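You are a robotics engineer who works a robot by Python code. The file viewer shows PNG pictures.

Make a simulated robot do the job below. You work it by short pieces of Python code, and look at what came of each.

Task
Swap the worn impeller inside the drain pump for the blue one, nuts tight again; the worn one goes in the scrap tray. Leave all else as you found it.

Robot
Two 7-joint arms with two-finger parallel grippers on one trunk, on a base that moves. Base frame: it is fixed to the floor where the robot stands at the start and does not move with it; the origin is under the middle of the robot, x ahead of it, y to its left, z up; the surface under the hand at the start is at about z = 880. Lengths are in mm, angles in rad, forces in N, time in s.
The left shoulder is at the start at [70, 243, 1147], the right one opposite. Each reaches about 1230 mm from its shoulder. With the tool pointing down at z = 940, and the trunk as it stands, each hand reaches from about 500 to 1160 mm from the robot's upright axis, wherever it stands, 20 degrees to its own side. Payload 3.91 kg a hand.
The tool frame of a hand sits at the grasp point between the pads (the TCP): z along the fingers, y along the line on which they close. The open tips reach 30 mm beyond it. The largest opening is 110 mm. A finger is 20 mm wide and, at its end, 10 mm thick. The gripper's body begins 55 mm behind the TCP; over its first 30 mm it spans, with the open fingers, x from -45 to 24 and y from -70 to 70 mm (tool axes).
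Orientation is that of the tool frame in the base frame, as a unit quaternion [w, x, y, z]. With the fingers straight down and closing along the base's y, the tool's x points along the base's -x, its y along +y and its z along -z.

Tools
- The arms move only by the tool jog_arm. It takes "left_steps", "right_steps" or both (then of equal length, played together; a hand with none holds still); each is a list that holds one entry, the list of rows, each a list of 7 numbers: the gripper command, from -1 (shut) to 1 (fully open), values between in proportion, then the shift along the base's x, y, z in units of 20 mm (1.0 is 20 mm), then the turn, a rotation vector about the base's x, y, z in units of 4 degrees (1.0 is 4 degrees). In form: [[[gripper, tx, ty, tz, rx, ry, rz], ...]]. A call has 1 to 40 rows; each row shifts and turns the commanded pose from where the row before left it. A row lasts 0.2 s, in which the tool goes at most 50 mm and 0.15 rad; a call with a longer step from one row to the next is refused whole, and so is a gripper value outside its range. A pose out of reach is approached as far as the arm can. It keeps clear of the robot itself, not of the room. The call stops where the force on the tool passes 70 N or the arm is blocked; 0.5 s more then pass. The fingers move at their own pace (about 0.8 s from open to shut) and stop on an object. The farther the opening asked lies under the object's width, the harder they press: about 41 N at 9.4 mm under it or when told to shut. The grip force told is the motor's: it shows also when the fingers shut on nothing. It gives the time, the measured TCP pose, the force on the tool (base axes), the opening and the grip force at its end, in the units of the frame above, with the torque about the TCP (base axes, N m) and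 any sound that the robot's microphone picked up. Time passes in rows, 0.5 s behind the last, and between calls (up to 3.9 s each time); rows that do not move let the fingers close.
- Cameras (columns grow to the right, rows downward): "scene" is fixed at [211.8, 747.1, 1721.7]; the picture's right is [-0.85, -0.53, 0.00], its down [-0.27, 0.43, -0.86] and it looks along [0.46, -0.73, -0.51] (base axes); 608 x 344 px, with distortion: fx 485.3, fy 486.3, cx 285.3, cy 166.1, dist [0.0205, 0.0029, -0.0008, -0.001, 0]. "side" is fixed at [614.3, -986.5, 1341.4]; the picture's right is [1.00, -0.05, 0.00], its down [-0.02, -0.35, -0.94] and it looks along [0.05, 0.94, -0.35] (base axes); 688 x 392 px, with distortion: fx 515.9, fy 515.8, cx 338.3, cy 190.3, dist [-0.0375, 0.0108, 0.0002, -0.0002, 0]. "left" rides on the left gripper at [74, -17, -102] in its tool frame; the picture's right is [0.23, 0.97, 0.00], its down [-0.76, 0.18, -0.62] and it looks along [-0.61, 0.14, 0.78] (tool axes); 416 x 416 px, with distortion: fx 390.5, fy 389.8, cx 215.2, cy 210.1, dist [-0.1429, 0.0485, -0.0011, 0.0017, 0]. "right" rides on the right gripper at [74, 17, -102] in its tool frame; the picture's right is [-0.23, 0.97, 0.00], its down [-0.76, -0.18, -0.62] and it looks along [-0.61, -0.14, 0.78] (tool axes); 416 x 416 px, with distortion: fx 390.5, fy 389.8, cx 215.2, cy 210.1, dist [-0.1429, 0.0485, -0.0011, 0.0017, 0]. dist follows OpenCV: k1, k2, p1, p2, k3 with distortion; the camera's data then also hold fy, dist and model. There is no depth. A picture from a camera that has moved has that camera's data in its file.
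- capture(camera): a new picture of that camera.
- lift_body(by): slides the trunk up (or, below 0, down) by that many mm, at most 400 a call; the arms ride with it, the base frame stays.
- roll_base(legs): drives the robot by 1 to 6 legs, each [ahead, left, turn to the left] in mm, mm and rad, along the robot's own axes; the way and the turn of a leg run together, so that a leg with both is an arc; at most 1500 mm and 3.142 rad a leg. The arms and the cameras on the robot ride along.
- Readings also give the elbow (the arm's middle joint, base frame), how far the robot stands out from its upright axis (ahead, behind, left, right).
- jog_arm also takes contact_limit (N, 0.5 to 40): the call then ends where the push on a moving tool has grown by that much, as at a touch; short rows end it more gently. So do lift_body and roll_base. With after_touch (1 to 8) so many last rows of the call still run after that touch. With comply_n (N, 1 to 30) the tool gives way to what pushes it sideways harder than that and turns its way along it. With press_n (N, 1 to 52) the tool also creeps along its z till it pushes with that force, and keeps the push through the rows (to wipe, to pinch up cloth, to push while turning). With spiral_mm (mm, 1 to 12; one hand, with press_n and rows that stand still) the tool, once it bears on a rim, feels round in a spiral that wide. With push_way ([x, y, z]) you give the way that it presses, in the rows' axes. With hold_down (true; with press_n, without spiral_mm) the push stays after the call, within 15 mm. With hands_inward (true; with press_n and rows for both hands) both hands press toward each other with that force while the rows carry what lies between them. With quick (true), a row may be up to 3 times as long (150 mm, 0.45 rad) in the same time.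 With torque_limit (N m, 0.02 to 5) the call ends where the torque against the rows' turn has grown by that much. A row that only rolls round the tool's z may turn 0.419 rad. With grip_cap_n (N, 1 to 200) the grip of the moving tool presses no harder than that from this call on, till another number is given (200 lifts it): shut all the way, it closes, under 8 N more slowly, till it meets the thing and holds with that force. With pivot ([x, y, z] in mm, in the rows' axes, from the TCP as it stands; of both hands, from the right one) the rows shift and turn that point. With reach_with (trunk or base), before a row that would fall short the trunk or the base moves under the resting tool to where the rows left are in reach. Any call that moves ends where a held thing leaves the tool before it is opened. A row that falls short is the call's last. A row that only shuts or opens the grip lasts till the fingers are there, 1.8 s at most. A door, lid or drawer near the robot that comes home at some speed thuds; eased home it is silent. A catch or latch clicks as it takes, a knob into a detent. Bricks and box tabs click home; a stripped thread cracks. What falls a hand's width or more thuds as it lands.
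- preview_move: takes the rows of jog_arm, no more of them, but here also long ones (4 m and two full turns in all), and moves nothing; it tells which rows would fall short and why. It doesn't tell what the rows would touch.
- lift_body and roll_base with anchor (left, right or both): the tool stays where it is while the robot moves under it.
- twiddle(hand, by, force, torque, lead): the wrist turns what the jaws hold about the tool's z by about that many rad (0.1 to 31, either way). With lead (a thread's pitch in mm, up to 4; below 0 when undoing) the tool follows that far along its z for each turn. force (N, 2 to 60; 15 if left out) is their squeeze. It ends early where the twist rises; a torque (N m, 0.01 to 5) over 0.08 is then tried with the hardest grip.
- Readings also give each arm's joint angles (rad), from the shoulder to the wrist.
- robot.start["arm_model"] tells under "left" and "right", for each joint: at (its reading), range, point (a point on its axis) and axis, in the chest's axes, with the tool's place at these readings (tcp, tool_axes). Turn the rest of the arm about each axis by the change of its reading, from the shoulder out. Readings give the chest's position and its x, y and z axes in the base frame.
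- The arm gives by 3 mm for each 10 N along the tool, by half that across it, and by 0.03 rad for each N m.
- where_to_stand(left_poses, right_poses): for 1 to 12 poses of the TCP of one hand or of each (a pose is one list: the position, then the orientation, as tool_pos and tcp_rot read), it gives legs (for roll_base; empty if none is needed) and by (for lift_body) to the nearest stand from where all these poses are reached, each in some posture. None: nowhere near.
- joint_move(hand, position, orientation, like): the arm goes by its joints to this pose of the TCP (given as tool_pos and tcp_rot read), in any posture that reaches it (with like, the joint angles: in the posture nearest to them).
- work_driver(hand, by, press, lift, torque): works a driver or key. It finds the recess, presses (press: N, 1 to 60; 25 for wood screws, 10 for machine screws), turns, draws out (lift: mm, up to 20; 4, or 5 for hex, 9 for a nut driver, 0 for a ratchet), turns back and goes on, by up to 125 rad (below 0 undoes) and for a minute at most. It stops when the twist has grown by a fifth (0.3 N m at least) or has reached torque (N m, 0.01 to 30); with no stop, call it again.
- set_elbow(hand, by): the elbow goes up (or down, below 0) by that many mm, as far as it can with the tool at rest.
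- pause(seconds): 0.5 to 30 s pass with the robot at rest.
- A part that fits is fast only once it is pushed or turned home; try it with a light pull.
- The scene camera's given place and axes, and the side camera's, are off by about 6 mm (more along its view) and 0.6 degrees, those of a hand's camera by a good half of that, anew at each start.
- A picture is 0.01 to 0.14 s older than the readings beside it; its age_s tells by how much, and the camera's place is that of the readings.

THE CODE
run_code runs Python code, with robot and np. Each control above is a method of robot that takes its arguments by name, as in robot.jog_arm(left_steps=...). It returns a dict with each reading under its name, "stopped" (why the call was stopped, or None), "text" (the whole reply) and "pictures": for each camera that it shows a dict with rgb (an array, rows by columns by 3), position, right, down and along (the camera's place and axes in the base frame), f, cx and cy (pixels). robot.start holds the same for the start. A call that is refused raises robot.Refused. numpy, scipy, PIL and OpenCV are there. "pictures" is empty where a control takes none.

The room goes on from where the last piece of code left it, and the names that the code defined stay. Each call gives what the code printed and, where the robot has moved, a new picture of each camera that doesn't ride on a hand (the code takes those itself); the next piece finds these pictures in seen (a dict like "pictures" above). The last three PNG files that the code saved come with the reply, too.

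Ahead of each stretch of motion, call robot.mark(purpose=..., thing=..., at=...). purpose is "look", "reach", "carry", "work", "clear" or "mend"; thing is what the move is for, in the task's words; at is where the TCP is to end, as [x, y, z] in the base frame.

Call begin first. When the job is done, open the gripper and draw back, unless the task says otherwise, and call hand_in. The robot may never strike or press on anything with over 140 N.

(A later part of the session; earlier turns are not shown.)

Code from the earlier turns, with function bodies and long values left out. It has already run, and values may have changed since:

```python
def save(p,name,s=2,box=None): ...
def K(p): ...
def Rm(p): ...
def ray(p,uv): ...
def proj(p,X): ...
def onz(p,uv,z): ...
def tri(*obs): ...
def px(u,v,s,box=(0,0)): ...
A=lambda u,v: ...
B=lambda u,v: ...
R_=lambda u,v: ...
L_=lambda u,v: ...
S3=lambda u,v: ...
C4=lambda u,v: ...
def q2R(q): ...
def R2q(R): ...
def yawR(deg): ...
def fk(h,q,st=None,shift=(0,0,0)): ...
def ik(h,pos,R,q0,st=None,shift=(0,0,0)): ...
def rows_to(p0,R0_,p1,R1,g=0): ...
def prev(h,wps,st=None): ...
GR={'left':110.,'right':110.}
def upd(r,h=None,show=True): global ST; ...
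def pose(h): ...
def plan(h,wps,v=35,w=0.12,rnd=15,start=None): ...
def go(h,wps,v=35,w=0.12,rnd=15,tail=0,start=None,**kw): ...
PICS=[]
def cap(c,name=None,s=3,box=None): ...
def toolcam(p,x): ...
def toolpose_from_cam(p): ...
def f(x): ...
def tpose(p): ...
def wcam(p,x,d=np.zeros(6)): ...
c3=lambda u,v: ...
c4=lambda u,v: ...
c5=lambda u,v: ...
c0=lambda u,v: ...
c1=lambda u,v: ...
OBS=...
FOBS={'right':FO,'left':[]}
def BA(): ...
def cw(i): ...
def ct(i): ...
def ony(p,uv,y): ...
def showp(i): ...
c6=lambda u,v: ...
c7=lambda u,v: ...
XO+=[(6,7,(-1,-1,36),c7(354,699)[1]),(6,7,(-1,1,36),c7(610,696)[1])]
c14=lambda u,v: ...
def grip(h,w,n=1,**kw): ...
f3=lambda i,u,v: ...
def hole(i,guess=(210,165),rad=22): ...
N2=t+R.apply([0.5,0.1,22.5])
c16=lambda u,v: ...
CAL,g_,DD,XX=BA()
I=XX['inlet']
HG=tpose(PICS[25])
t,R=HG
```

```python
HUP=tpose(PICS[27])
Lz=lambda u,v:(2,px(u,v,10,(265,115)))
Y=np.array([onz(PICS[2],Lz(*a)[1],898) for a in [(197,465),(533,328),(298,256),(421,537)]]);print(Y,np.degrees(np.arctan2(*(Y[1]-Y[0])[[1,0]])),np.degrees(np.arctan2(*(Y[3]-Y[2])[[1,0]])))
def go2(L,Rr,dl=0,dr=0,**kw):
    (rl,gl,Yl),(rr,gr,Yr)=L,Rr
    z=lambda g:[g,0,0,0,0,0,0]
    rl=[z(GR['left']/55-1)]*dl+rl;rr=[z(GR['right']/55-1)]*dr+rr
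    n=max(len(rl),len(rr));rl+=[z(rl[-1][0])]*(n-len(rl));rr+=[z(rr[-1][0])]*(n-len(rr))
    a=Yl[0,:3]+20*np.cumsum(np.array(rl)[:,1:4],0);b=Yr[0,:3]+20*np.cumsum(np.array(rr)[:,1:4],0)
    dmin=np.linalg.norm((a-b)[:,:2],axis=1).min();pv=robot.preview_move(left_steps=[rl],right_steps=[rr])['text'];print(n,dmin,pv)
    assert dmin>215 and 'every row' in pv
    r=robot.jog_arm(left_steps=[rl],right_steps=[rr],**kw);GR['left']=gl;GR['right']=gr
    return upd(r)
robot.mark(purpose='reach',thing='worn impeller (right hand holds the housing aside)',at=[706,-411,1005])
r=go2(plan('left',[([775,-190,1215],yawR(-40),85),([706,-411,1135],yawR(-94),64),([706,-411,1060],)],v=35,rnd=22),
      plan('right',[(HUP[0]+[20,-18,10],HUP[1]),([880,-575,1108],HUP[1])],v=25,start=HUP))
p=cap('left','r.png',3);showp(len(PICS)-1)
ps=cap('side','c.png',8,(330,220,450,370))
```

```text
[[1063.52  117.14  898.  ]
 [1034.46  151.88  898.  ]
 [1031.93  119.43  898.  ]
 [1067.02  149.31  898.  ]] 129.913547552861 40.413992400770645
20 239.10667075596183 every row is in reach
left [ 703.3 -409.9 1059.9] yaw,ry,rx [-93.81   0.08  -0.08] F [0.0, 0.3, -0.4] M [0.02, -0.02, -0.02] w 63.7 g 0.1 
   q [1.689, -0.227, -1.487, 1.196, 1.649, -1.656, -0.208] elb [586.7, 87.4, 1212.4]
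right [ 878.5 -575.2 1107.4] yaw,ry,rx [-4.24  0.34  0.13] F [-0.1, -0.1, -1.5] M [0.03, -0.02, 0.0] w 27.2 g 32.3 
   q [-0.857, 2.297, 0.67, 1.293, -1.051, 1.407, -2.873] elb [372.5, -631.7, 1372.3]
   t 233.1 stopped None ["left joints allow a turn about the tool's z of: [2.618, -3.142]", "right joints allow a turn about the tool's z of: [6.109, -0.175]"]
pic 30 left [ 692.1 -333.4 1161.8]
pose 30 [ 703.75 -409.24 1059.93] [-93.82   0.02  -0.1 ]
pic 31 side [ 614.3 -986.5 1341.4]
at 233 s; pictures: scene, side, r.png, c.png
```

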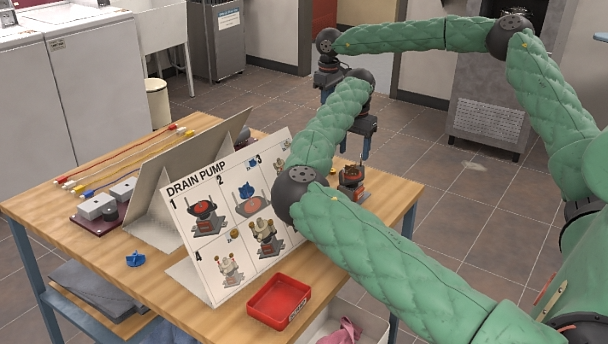

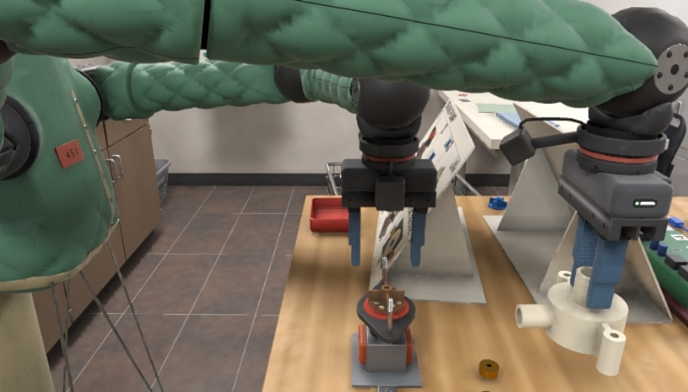

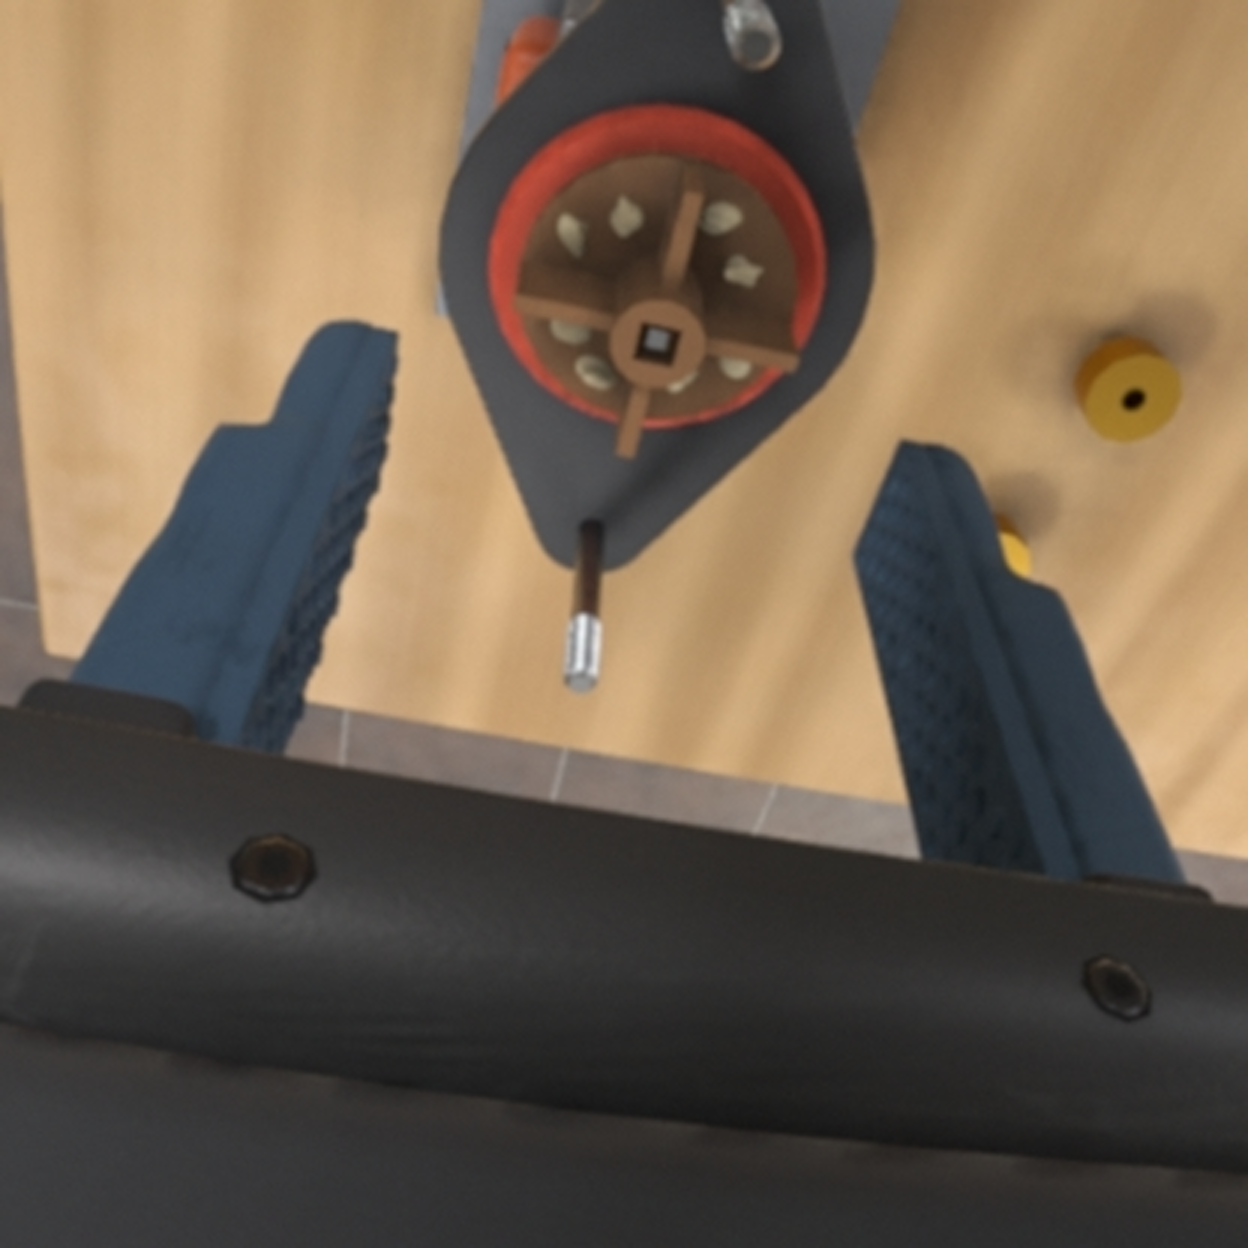

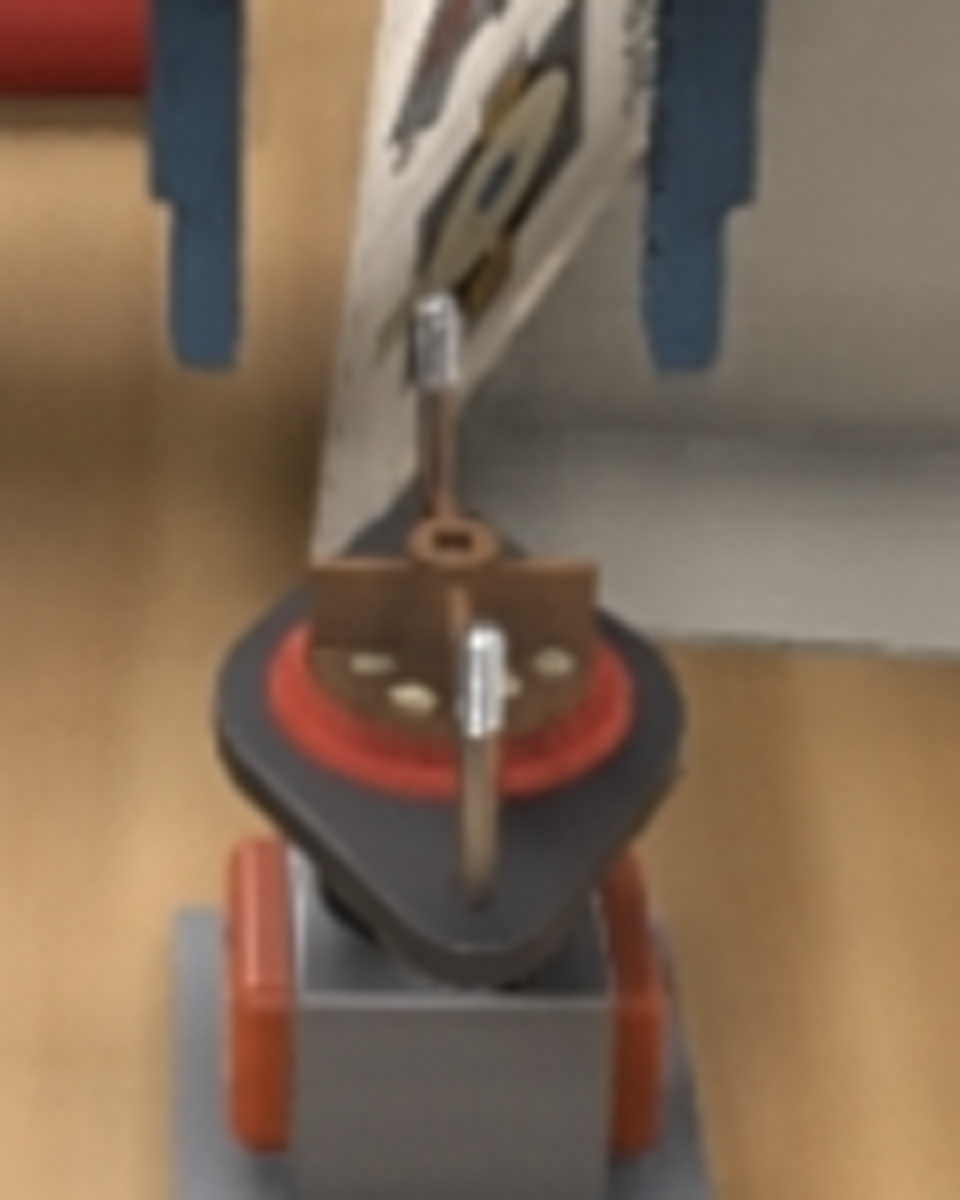

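```python
pc=cap('scene','s.png',6,(110,110,340,340))
save(PICS[30],'a.png',7,(120,0,320,240))
im=np.hstack([PICS[2]['rgb'][88:158,40:100],PICS[2]['rgb'][145:215,320:380]])
save(im,'b.png',10)
```

```text
pic 32 scene [ 211.8  747.1 1721.7]
at 233 s; pictures: s.png, a.png, b.png
```

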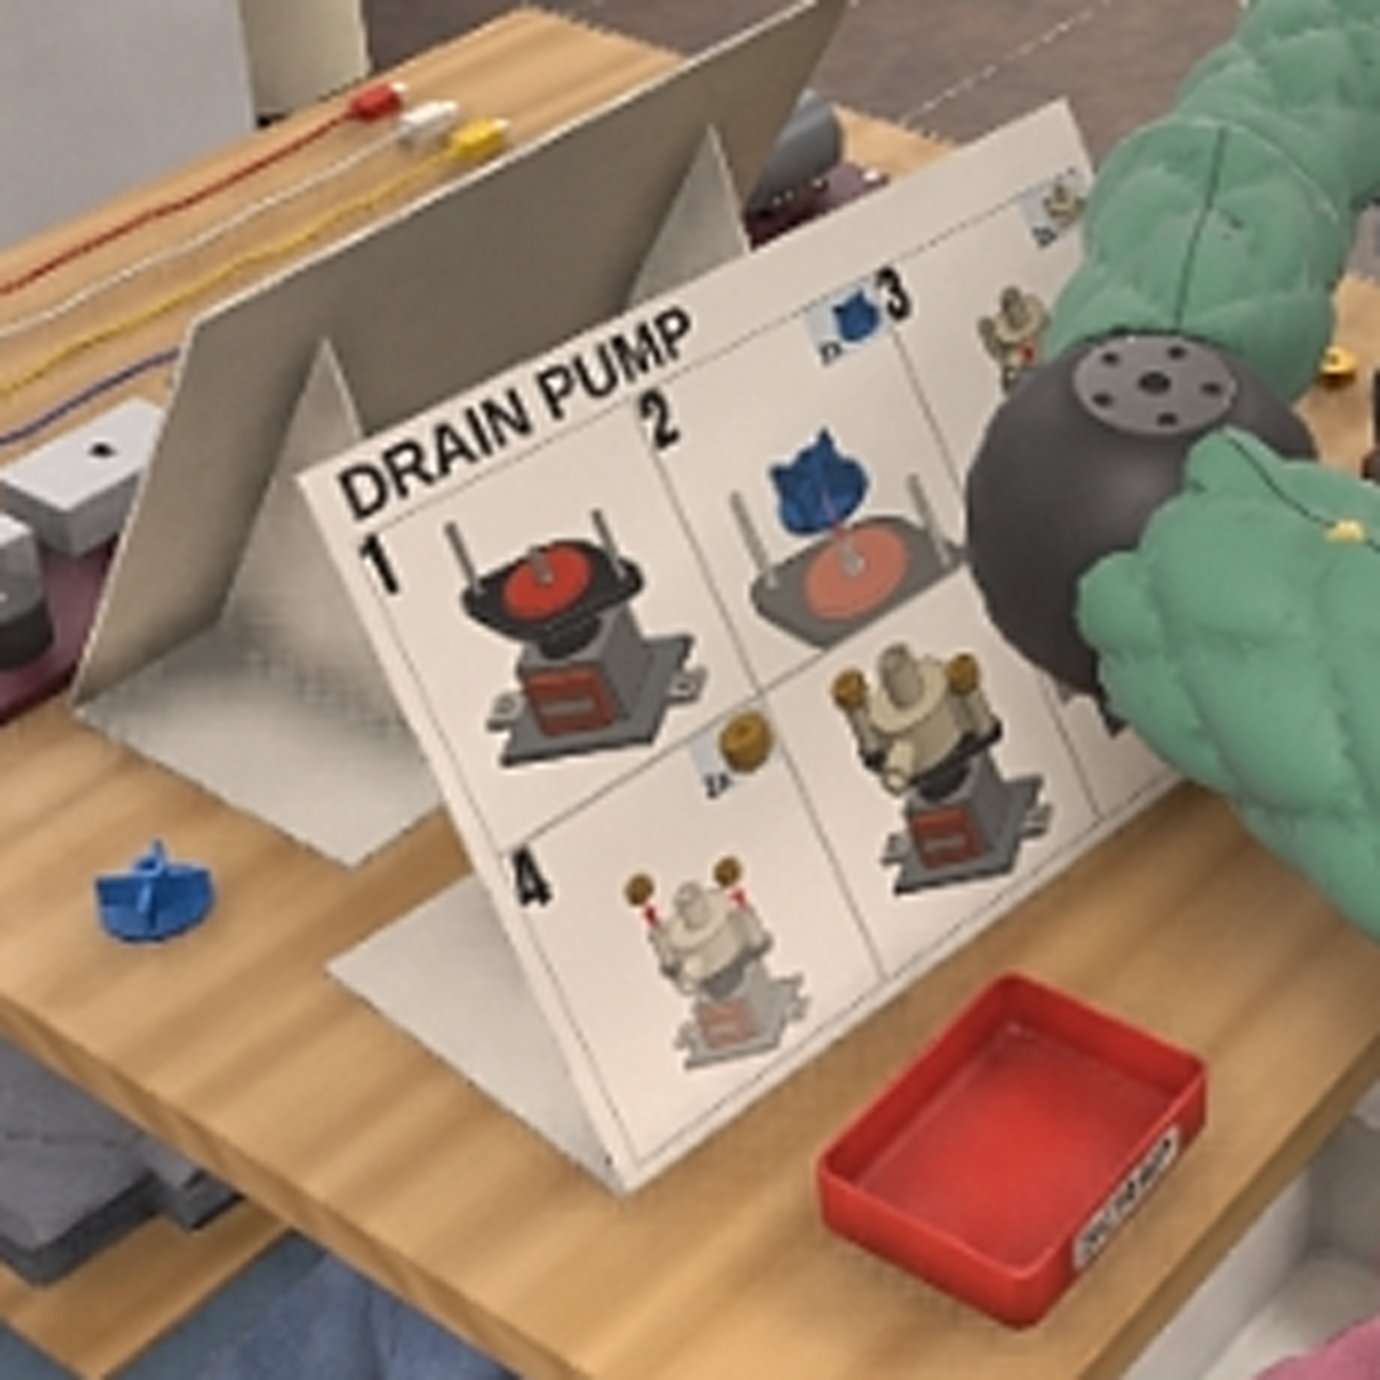

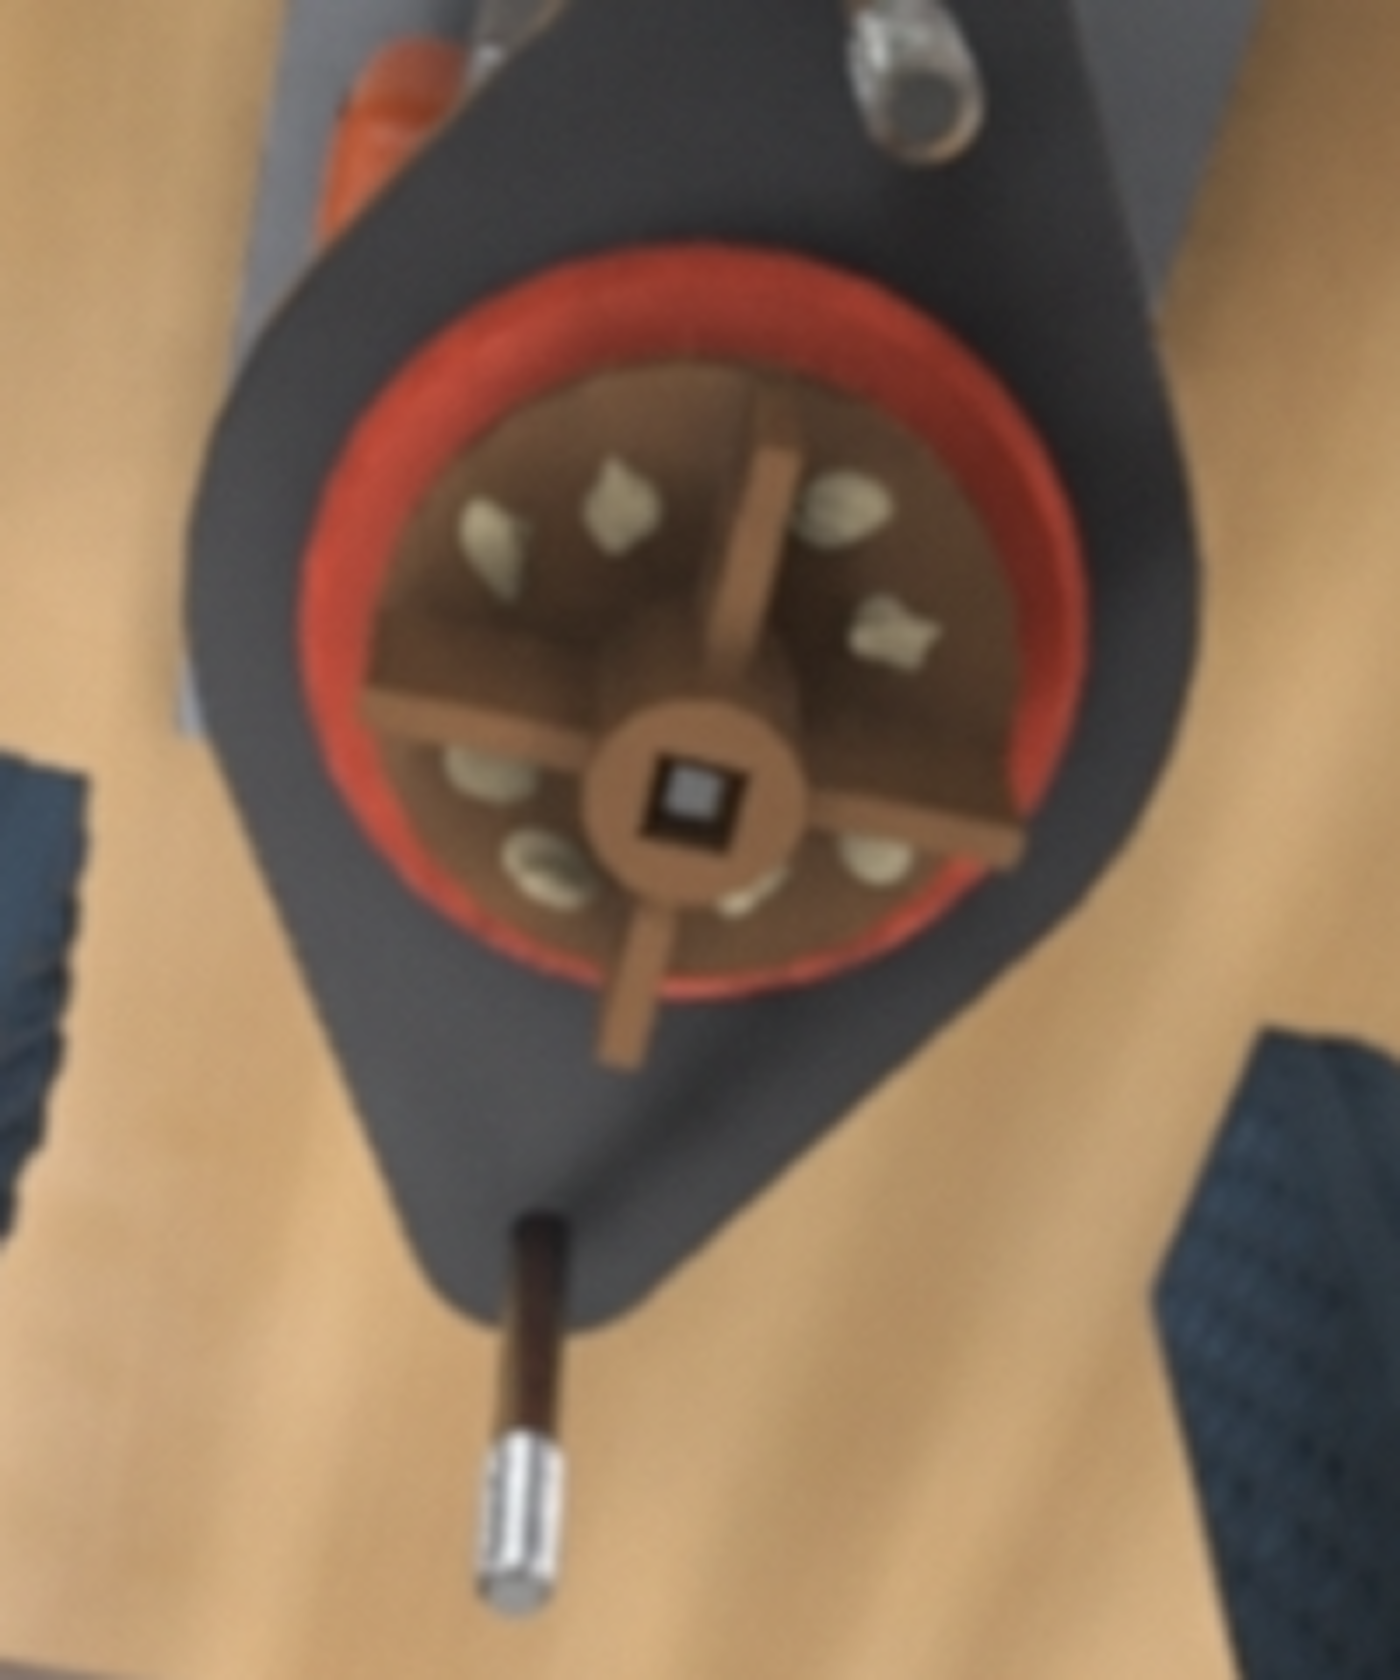

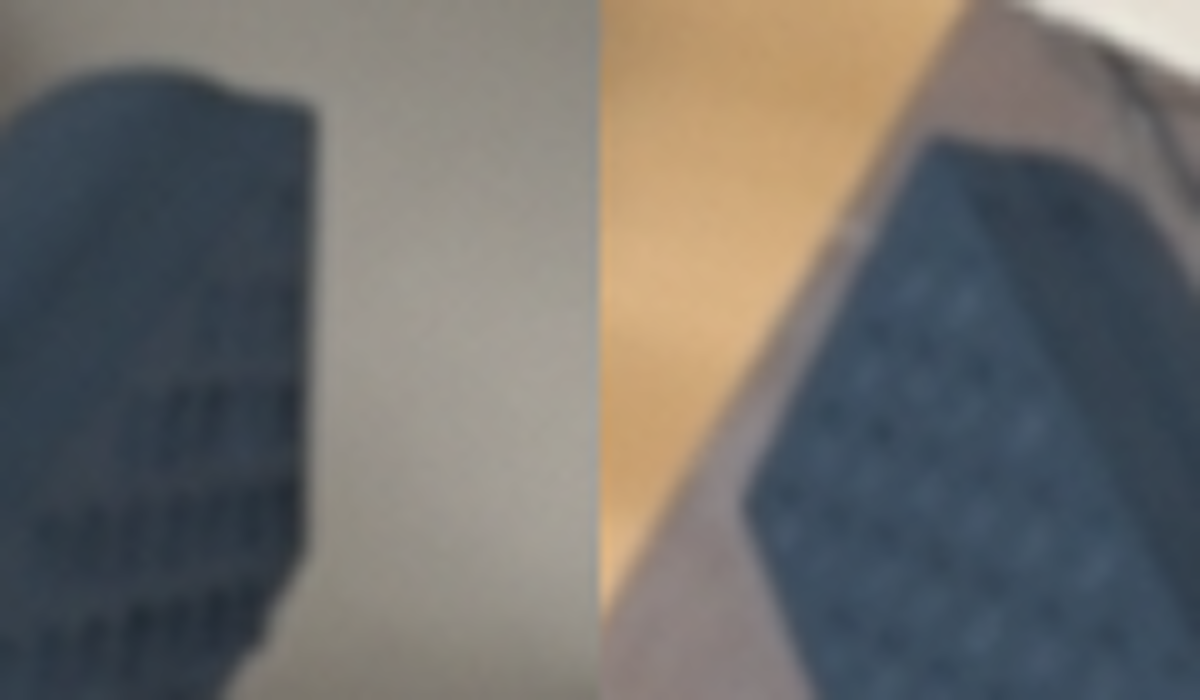

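```python
c30=lambda u,v:(30,px(u,v,7,(120,0)));c31=lambda u,v:(31,px(u,v,8,(330,220)));c32=lambda u,v:(32,px(u,v,6,(110,110)));cS=lambda u,v:(1,px(u,v,4,(360,70)))
FOBS['left']=[((1,-1,110),px(317,105,10,(40,88))),((-1,-1,110),px(308,555,10,(40,88))),((1,1,110),px(328,131,10,(320,145))),((-1,1,110),px(140,503,10,(320,145))),
 ((1,-1,63.7),c30(90,775)[1]),((1,1,63.7),c30(1261,1023)[1]),((-1,1,63.7),c30(1148,1295)[1])]
OBS['studR'].append(c30(514,1592))
OBS['studL']=[f3(24,977,304),c30(926,105),c31(437,298)]
OBS['hub']=[c30(694,804),c31(453,540)]
OBS['v+x']=[c30(1020,850),c31(597,567)]
OBS['v-x']=[c30(364,705),c31(311,565)]
OBS['nut2']=[f3(24,651,617),f3(25,645,689),f3(30,1134,399)]
OBS['tab'].append(f3(30,46,655))
OBS['b1TL']=[c32(298,476),cS(357,120)]
OBS['b2TL']=[c32(192,324),cS(614,133)]
OBS['b1FL']=[c32(328,968),cS(405,548)]
OBS['b2FL']=[c32(351,863),cS(493,583)]
OBS['b2FLfar']=[c32(72,706),(2,px(446,431,2))]
OBS['b1TR']=[c32(1063,98),cS(460,305)]
OBS['bluehub']=[c32(150,862),Lz(368,415)]
XO+=[(30,31,(-1,-1,63.7),c31(238,371)[1]),(30,31,(-1,1,63.7),c31(654,375)[1])]
CAL,g_,DD,XX=BA()
zv=(XX['v+x'][2]+XX['v-x'][2])/2
Y=np.array([onz(cw(30),c30(*a)[1],zv) for a in [(364,705),(1020,850),(617,1068),(783,448)]]);print(Y,np.degrees(np.arctan2(*(Y[1]-Y[0])[[1,0]])),np.degrees(np.arctan2(*(Y[3]-Y[2])[[1,0]])))
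Y=np.array([onz(cw(30),c30(*a)[1],XX['hub'][2]) for a in [(659,752),(751,771),(729,857),(638,836)]]);print('bore',Y)
def onplane(p,uv,X,n):
    o,d=ray(p,uv);return o+d*((X-o)@n)/(d@n)
n=np.array([np.sin(np.radians(4)),np.cos(np.radians(4)),0])
for nm,a in [('vane foot',(312,648)),('red L',(267,690)),('red R',(634,694))]: print(nm,onplane(cw(31),c31(*a)[1],XX['hub'],n))
for a in [(1005,968),(1212,1068),(1028,1282),(810,1168)]:print('tray',onz(cw(32),c32(*a)[1],910))
for a in [(70,275),(395,275),(380,128),(85,128)]: print('tray',onz(cw(1),c1(*a)[1],910))
print('b1 bottom L',onz(cw(32),c32(624,1195)[1],880))
```

```text
right [-0.34  2.53  0.47] [-0.01 -0.03  0.12]
left [ 1.33  0.5  -2.5 ] [-0.05 -0.17 -0.07]
side [ 3.19 -4.97  1.74] [0.22 0.47 0.11]
scene [-1.92  2.17 -3.98] [-0.31 -0.61 -0.36]
g [9.58 0.85] res [-0.05 -0.05 -0.38 -0.26  0.42  0.13 -0.33 -0.26  0.13  0.2  -0.17  0.09  0.48 -0.61  0.07 -0.11  0.15  0.04 -0.47 -0.33  0.44  0.99 -0.01 -0.27
 -0.27  0.31  0.16 -0.23  0.46  0.06  0.71 -0.37  0.17 -0.01 -0.3   0.02 -0.12  0.24 -0.08 -0.27  0.39  1.04 -0.2   0.31  0.29 -0.34 -0.13 -0.46
 -0.07  0.1  -0.5   0.17 -0.14  0.12 -0.81  0.03  0.53 -0.84 -0.15  0.19  0.43  1.06 -0.1   0.18 -0.18 -0.17  0.33 -0.03 -0.11 -0.03  0.31 -0.03
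 -0.1  -0.03  0.28 -0.06 -0.15 -0.04  0.43  0.01  0.18 -0.08 -0.13 -0.02  0.05  0.09  1.13  1.86  1.37 -1.66 -0.2  -0.4  -0.22  0.32 -0.98 -1.1
 -1.06  0.91 -0.26 -0.31 -0.26  0.23  0.38  0.32  0.02  0.26 -0.74 -1.09 -0.46  0.51 -0.06 -0.04 -0.01 -0.03 -1.12 -0.63 -0.25 -0.25  0.01 -0.03
 -0.06 -0.38  1.03  0.09  0.54  0.33 -0.45  0.33  0.21  0.18 -0.31  1.2   0.47 -0.44 -0.14  0.37 -0.08 -0.38  0.38  0.15  0.17 -0.32  0.7   0.03
 -0.48 -0.19 -0.29 -0.28 -0.74  0.28  0.28 -1.2  -0.26  0.68  0.12  0.38 -0.    0.38  0.13 -0.6 ]
nutR [ 702.13 -467.03 1017.91] +- [0.36 0.4  0.54]
nutL [ 709.17 -361.66 1018.2 ] +- [0.43 0.54 0.75]
inlet [ 705.9  -411.02 1032.11] +- [0.37 0.35 0.52]
pl-- [ 657.42 -462.61  884.38] +- [0.68 0.71 1.13]
pl+- [ 746.39 -468.47  883.91] +- [0.62 0.69 1.28]
outlet [ 641.94 -406.84  984.99] +- [0.58 0.57 0.84]
tab [ 534.13 -602.2   879.93] +- [0.76 1.2  1.83]
pl-+ [ 665.33 -353.79  885.88] +- [0.78 0.96 2.18]
pl++ [ 753.66 -360.22  883.72] +- [0.73 1.11 2.7 ]
studR [ 702.22 -467.02 1013.24] +- [0.37 0.49 0.59]
studL [ 709.68 -361.26 1013.27] +- [0.41 0.39 0.74]
hub [ 706.05 -410.88  995.2 ] +- [0.4  0.49 0.74]
v+x [ 729.43 -412.72  990.35] +- [0.44 0.5  0.76]
v-x [ 683.22 -409.39  990.52] +- [0.41 0.49 0.75]
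nut2 [ 839.34 -449.83  895.13] +- [2.28 1.23 3.3 ]
b1TL [ 919.58  136.86 1139.58] +- [2.26 2.99 2.31]
b2TL [1040.42   74.87 1139.89] +- [2.28 2.95 2.25]
b1FL [960.65 129.7  882.22] +- [2.27 2.71 2.8 ]
b2FL [997.97  76.01 881.98] +- [2.19 2.67 2.68]
b2FLfar [1180.39   66.82  888.  ] +- [3.91 1.63 4.51]
b1TR [ 850.   -276.85 1144.59] +- [1.12 2.16 1.16]
bluehub [1051.04  137.25  903.04] +- [2.44 1.63 3.73]
2 [ 904.78  -10.66 1224.72] [0.08 0.03 0.07]
3 [ 563.34 -480.53 1144.75] [ 0.24 -0.13  0.15]
4 [ 700.99 -468.25 1087.79] [-0.02  0.18 -0.65]
6 [ 701.09 -467.03 1037.6 ] [ 0.28 -0.04  0.77]
15 [ 709.87 -355.66 1064.8 ] [-0.04  0.25 -0.32]
24 [ 703.65 -412.08 1070.74] [-0.13  0.38 -0.53]
25 [ 707.52 -410.2  1037.76] [-0.05 -0.1  -0.01]
30 [ 703.39 -409.77 1060.48] [-0.36 -0.53  0.55]
[[ 683.25 -409.43  990.44]
 [ 729.44 -412.68  990.44]
 [ 704.45 -434.71  990.44]
 [ 707.87 -387.63  990.44]] -4.022768450455757 85.84162487297597
bore [[ 703.16 -407.56  995.2 ]
 [ 709.41 -407.9   995.2 ]
 [ 709.08 -414.35  995.2 ]
 [ 702.74 -413.82  995.2 ]]
vane foot [ 683.32 -409.29  974.82]
red L [ 676.03 -408.78  966.78]
red R [ 736.25 -412.99  966.17]
tray [700.49   8.86 910.  ]
tray [602.14  14.06 910.  ]
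tray [606.26 140.06 910.  ]
tray [704.01 136.87 910.  ]
tray [603.33  19.06 910.  ]
tray [701.71  12.23 910.  ]
tray [706.93 136.81 910.  ]
tray [608.09 143.91 910.  ]
b1 bottom L [774.66 162.15 880.  ]
at 233 s; pictures: none, as the robot has not moved
```

```python
t,R=tpose(PICS[30]);t=t+DD[30][:3]
r=go('left',[([705.6,-410.8,1035],yawR(-94),60),([705.6,-410.8,1005],yawR(-94),58)],v=14,rnd=6,start=(t,R))
p=cap('left','r.png',4,(80,0,350,270));t,R=showp(len(PICS)-1)
ps=cap('side','c.png',8,(330,220,450,370))
```

```text
left [ 706.  -411.  1004.4] yaw,ry,rx [-94.3    0.32   0.01] F [0.1, -0.2, -0.3] M [0.02, 0.01, 0.01] w 57.7 g 0.0 
   q [1.627, -0.227, -1.52, 1.201, 1.602, -1.62, -0.216] elb [589.1, 86.0, 1175.8]
   t 234.7 stopped None ["left joints allow a turn about the tool's z of: [2.618, -3.142]"]
pic 33 left [ 694.8 -335.8 1107.8]
pose 33 [ 705.79 -410.93 1005.07] [-94.33   0.32   0.01]
pic 34 side [ 614.3 -986.5 1341.4]
at 235 s; pictures: scene, side, r.png, c.png
```

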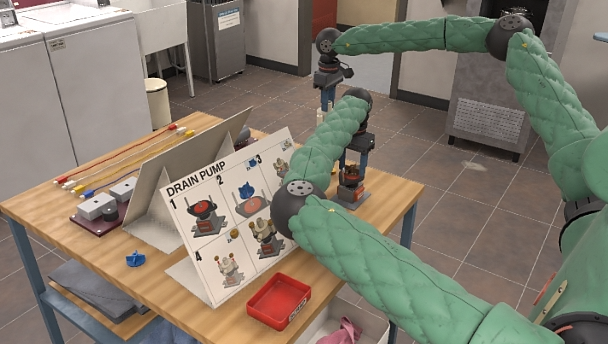

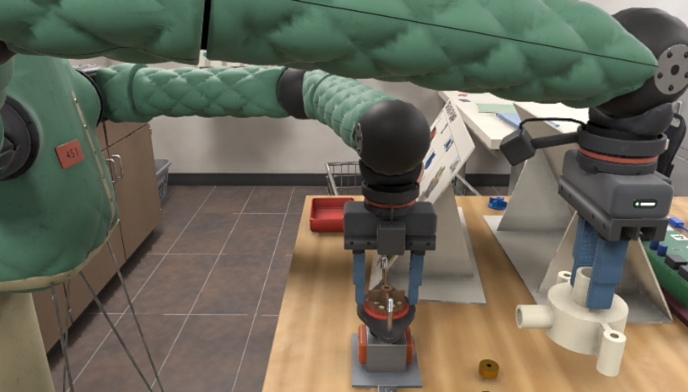

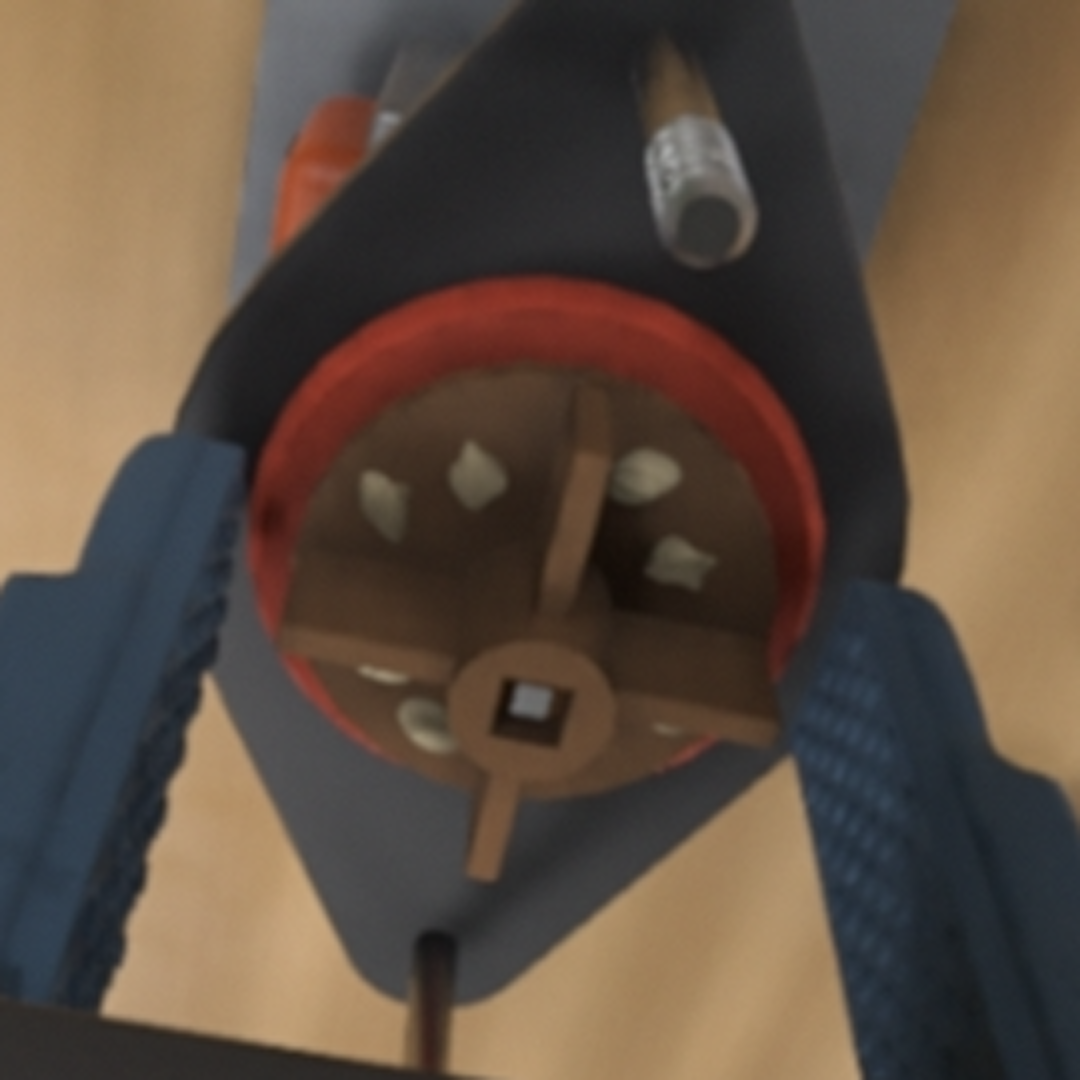

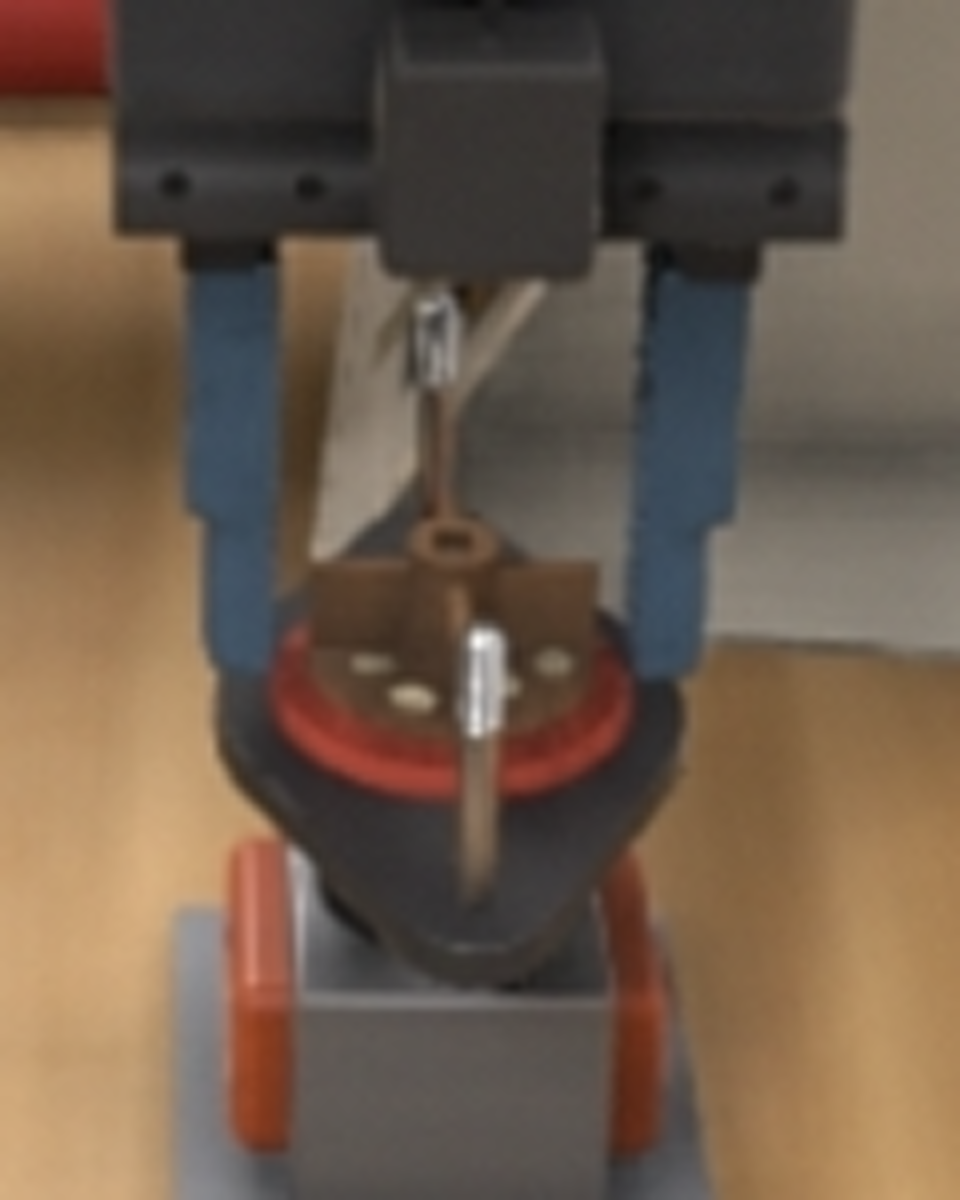

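```python
r=grip('left',38,n=2)
p=cap('left','a.png',4,(80,0,350,270));IG=showp(len(PICS)-1)
cap('side')
robot.mark(purpose='work',thing='worn impeller: pull it off the shaft',at=[706,-411,1037])
t,R=IG
r=go('left',[(t+[0,0,32],R)],v=4,start=IG,contact_limit=35)
p=cap('left','r.png',4,(80,0,350,270));IUP=showp(len(PICS)-1)
ps=cap('side','c.png',8,(330,220,450,370))
```

```text
left [ 705.8 -409.4 1005.3] yaw,ry,rx [-94.3    0.24   0.09] F [1.2, 0.8, 1.7] M [0.01, -0.06, 0.0] w 46.2 g 33.3 
   q [1.627, -0.227, -1.52, 1.203, 1.602, -1.621, -0.215] elb [589.1, 86.0, 1175.8]
   t 235.7 stopped None ['left_mean force: [0.79, -0.13, 0.53]', 'right_mean force: [-0.17, 0.02, -0.87]', "left joints allow a turn about the tool's z of: [2.618, -3.142]"]
pic 35 left [ 694.4 -335.9 1108.3]
pose 35 [ 705.55 -410.16 1005.75] [-94.33   0.24   0.06]
pic 36 side [ 614.3 -986.5 1341.4]
left [ 706.4 -410.9 1038.7] yaw,ry,rx [-94.3    0.32   0.17] F [0.4, 0.0, -0.7] M [0.02, 0.01, -0.02] w 45.8 g 32.3 
   q [1.66, -0.23, -1.497, 1.189, 1.628, -1.646, -0.222] elb [586.8, 81.8, 1195.5]
   t 238.5 stopped None ["left joints allow a turn about the tool's z of: [2.618, -3.142]"]
pic 37 left [ 696.5 -336.2 1139.7]
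pose 37 [ 706.91 -411.02 1038.13] [-94.31   0.29   0.12]
pic 38 side [ 614.3 -986.5 1341.4]
at 239 s; pictures: scene, side, a.png, r.png, c.png
```

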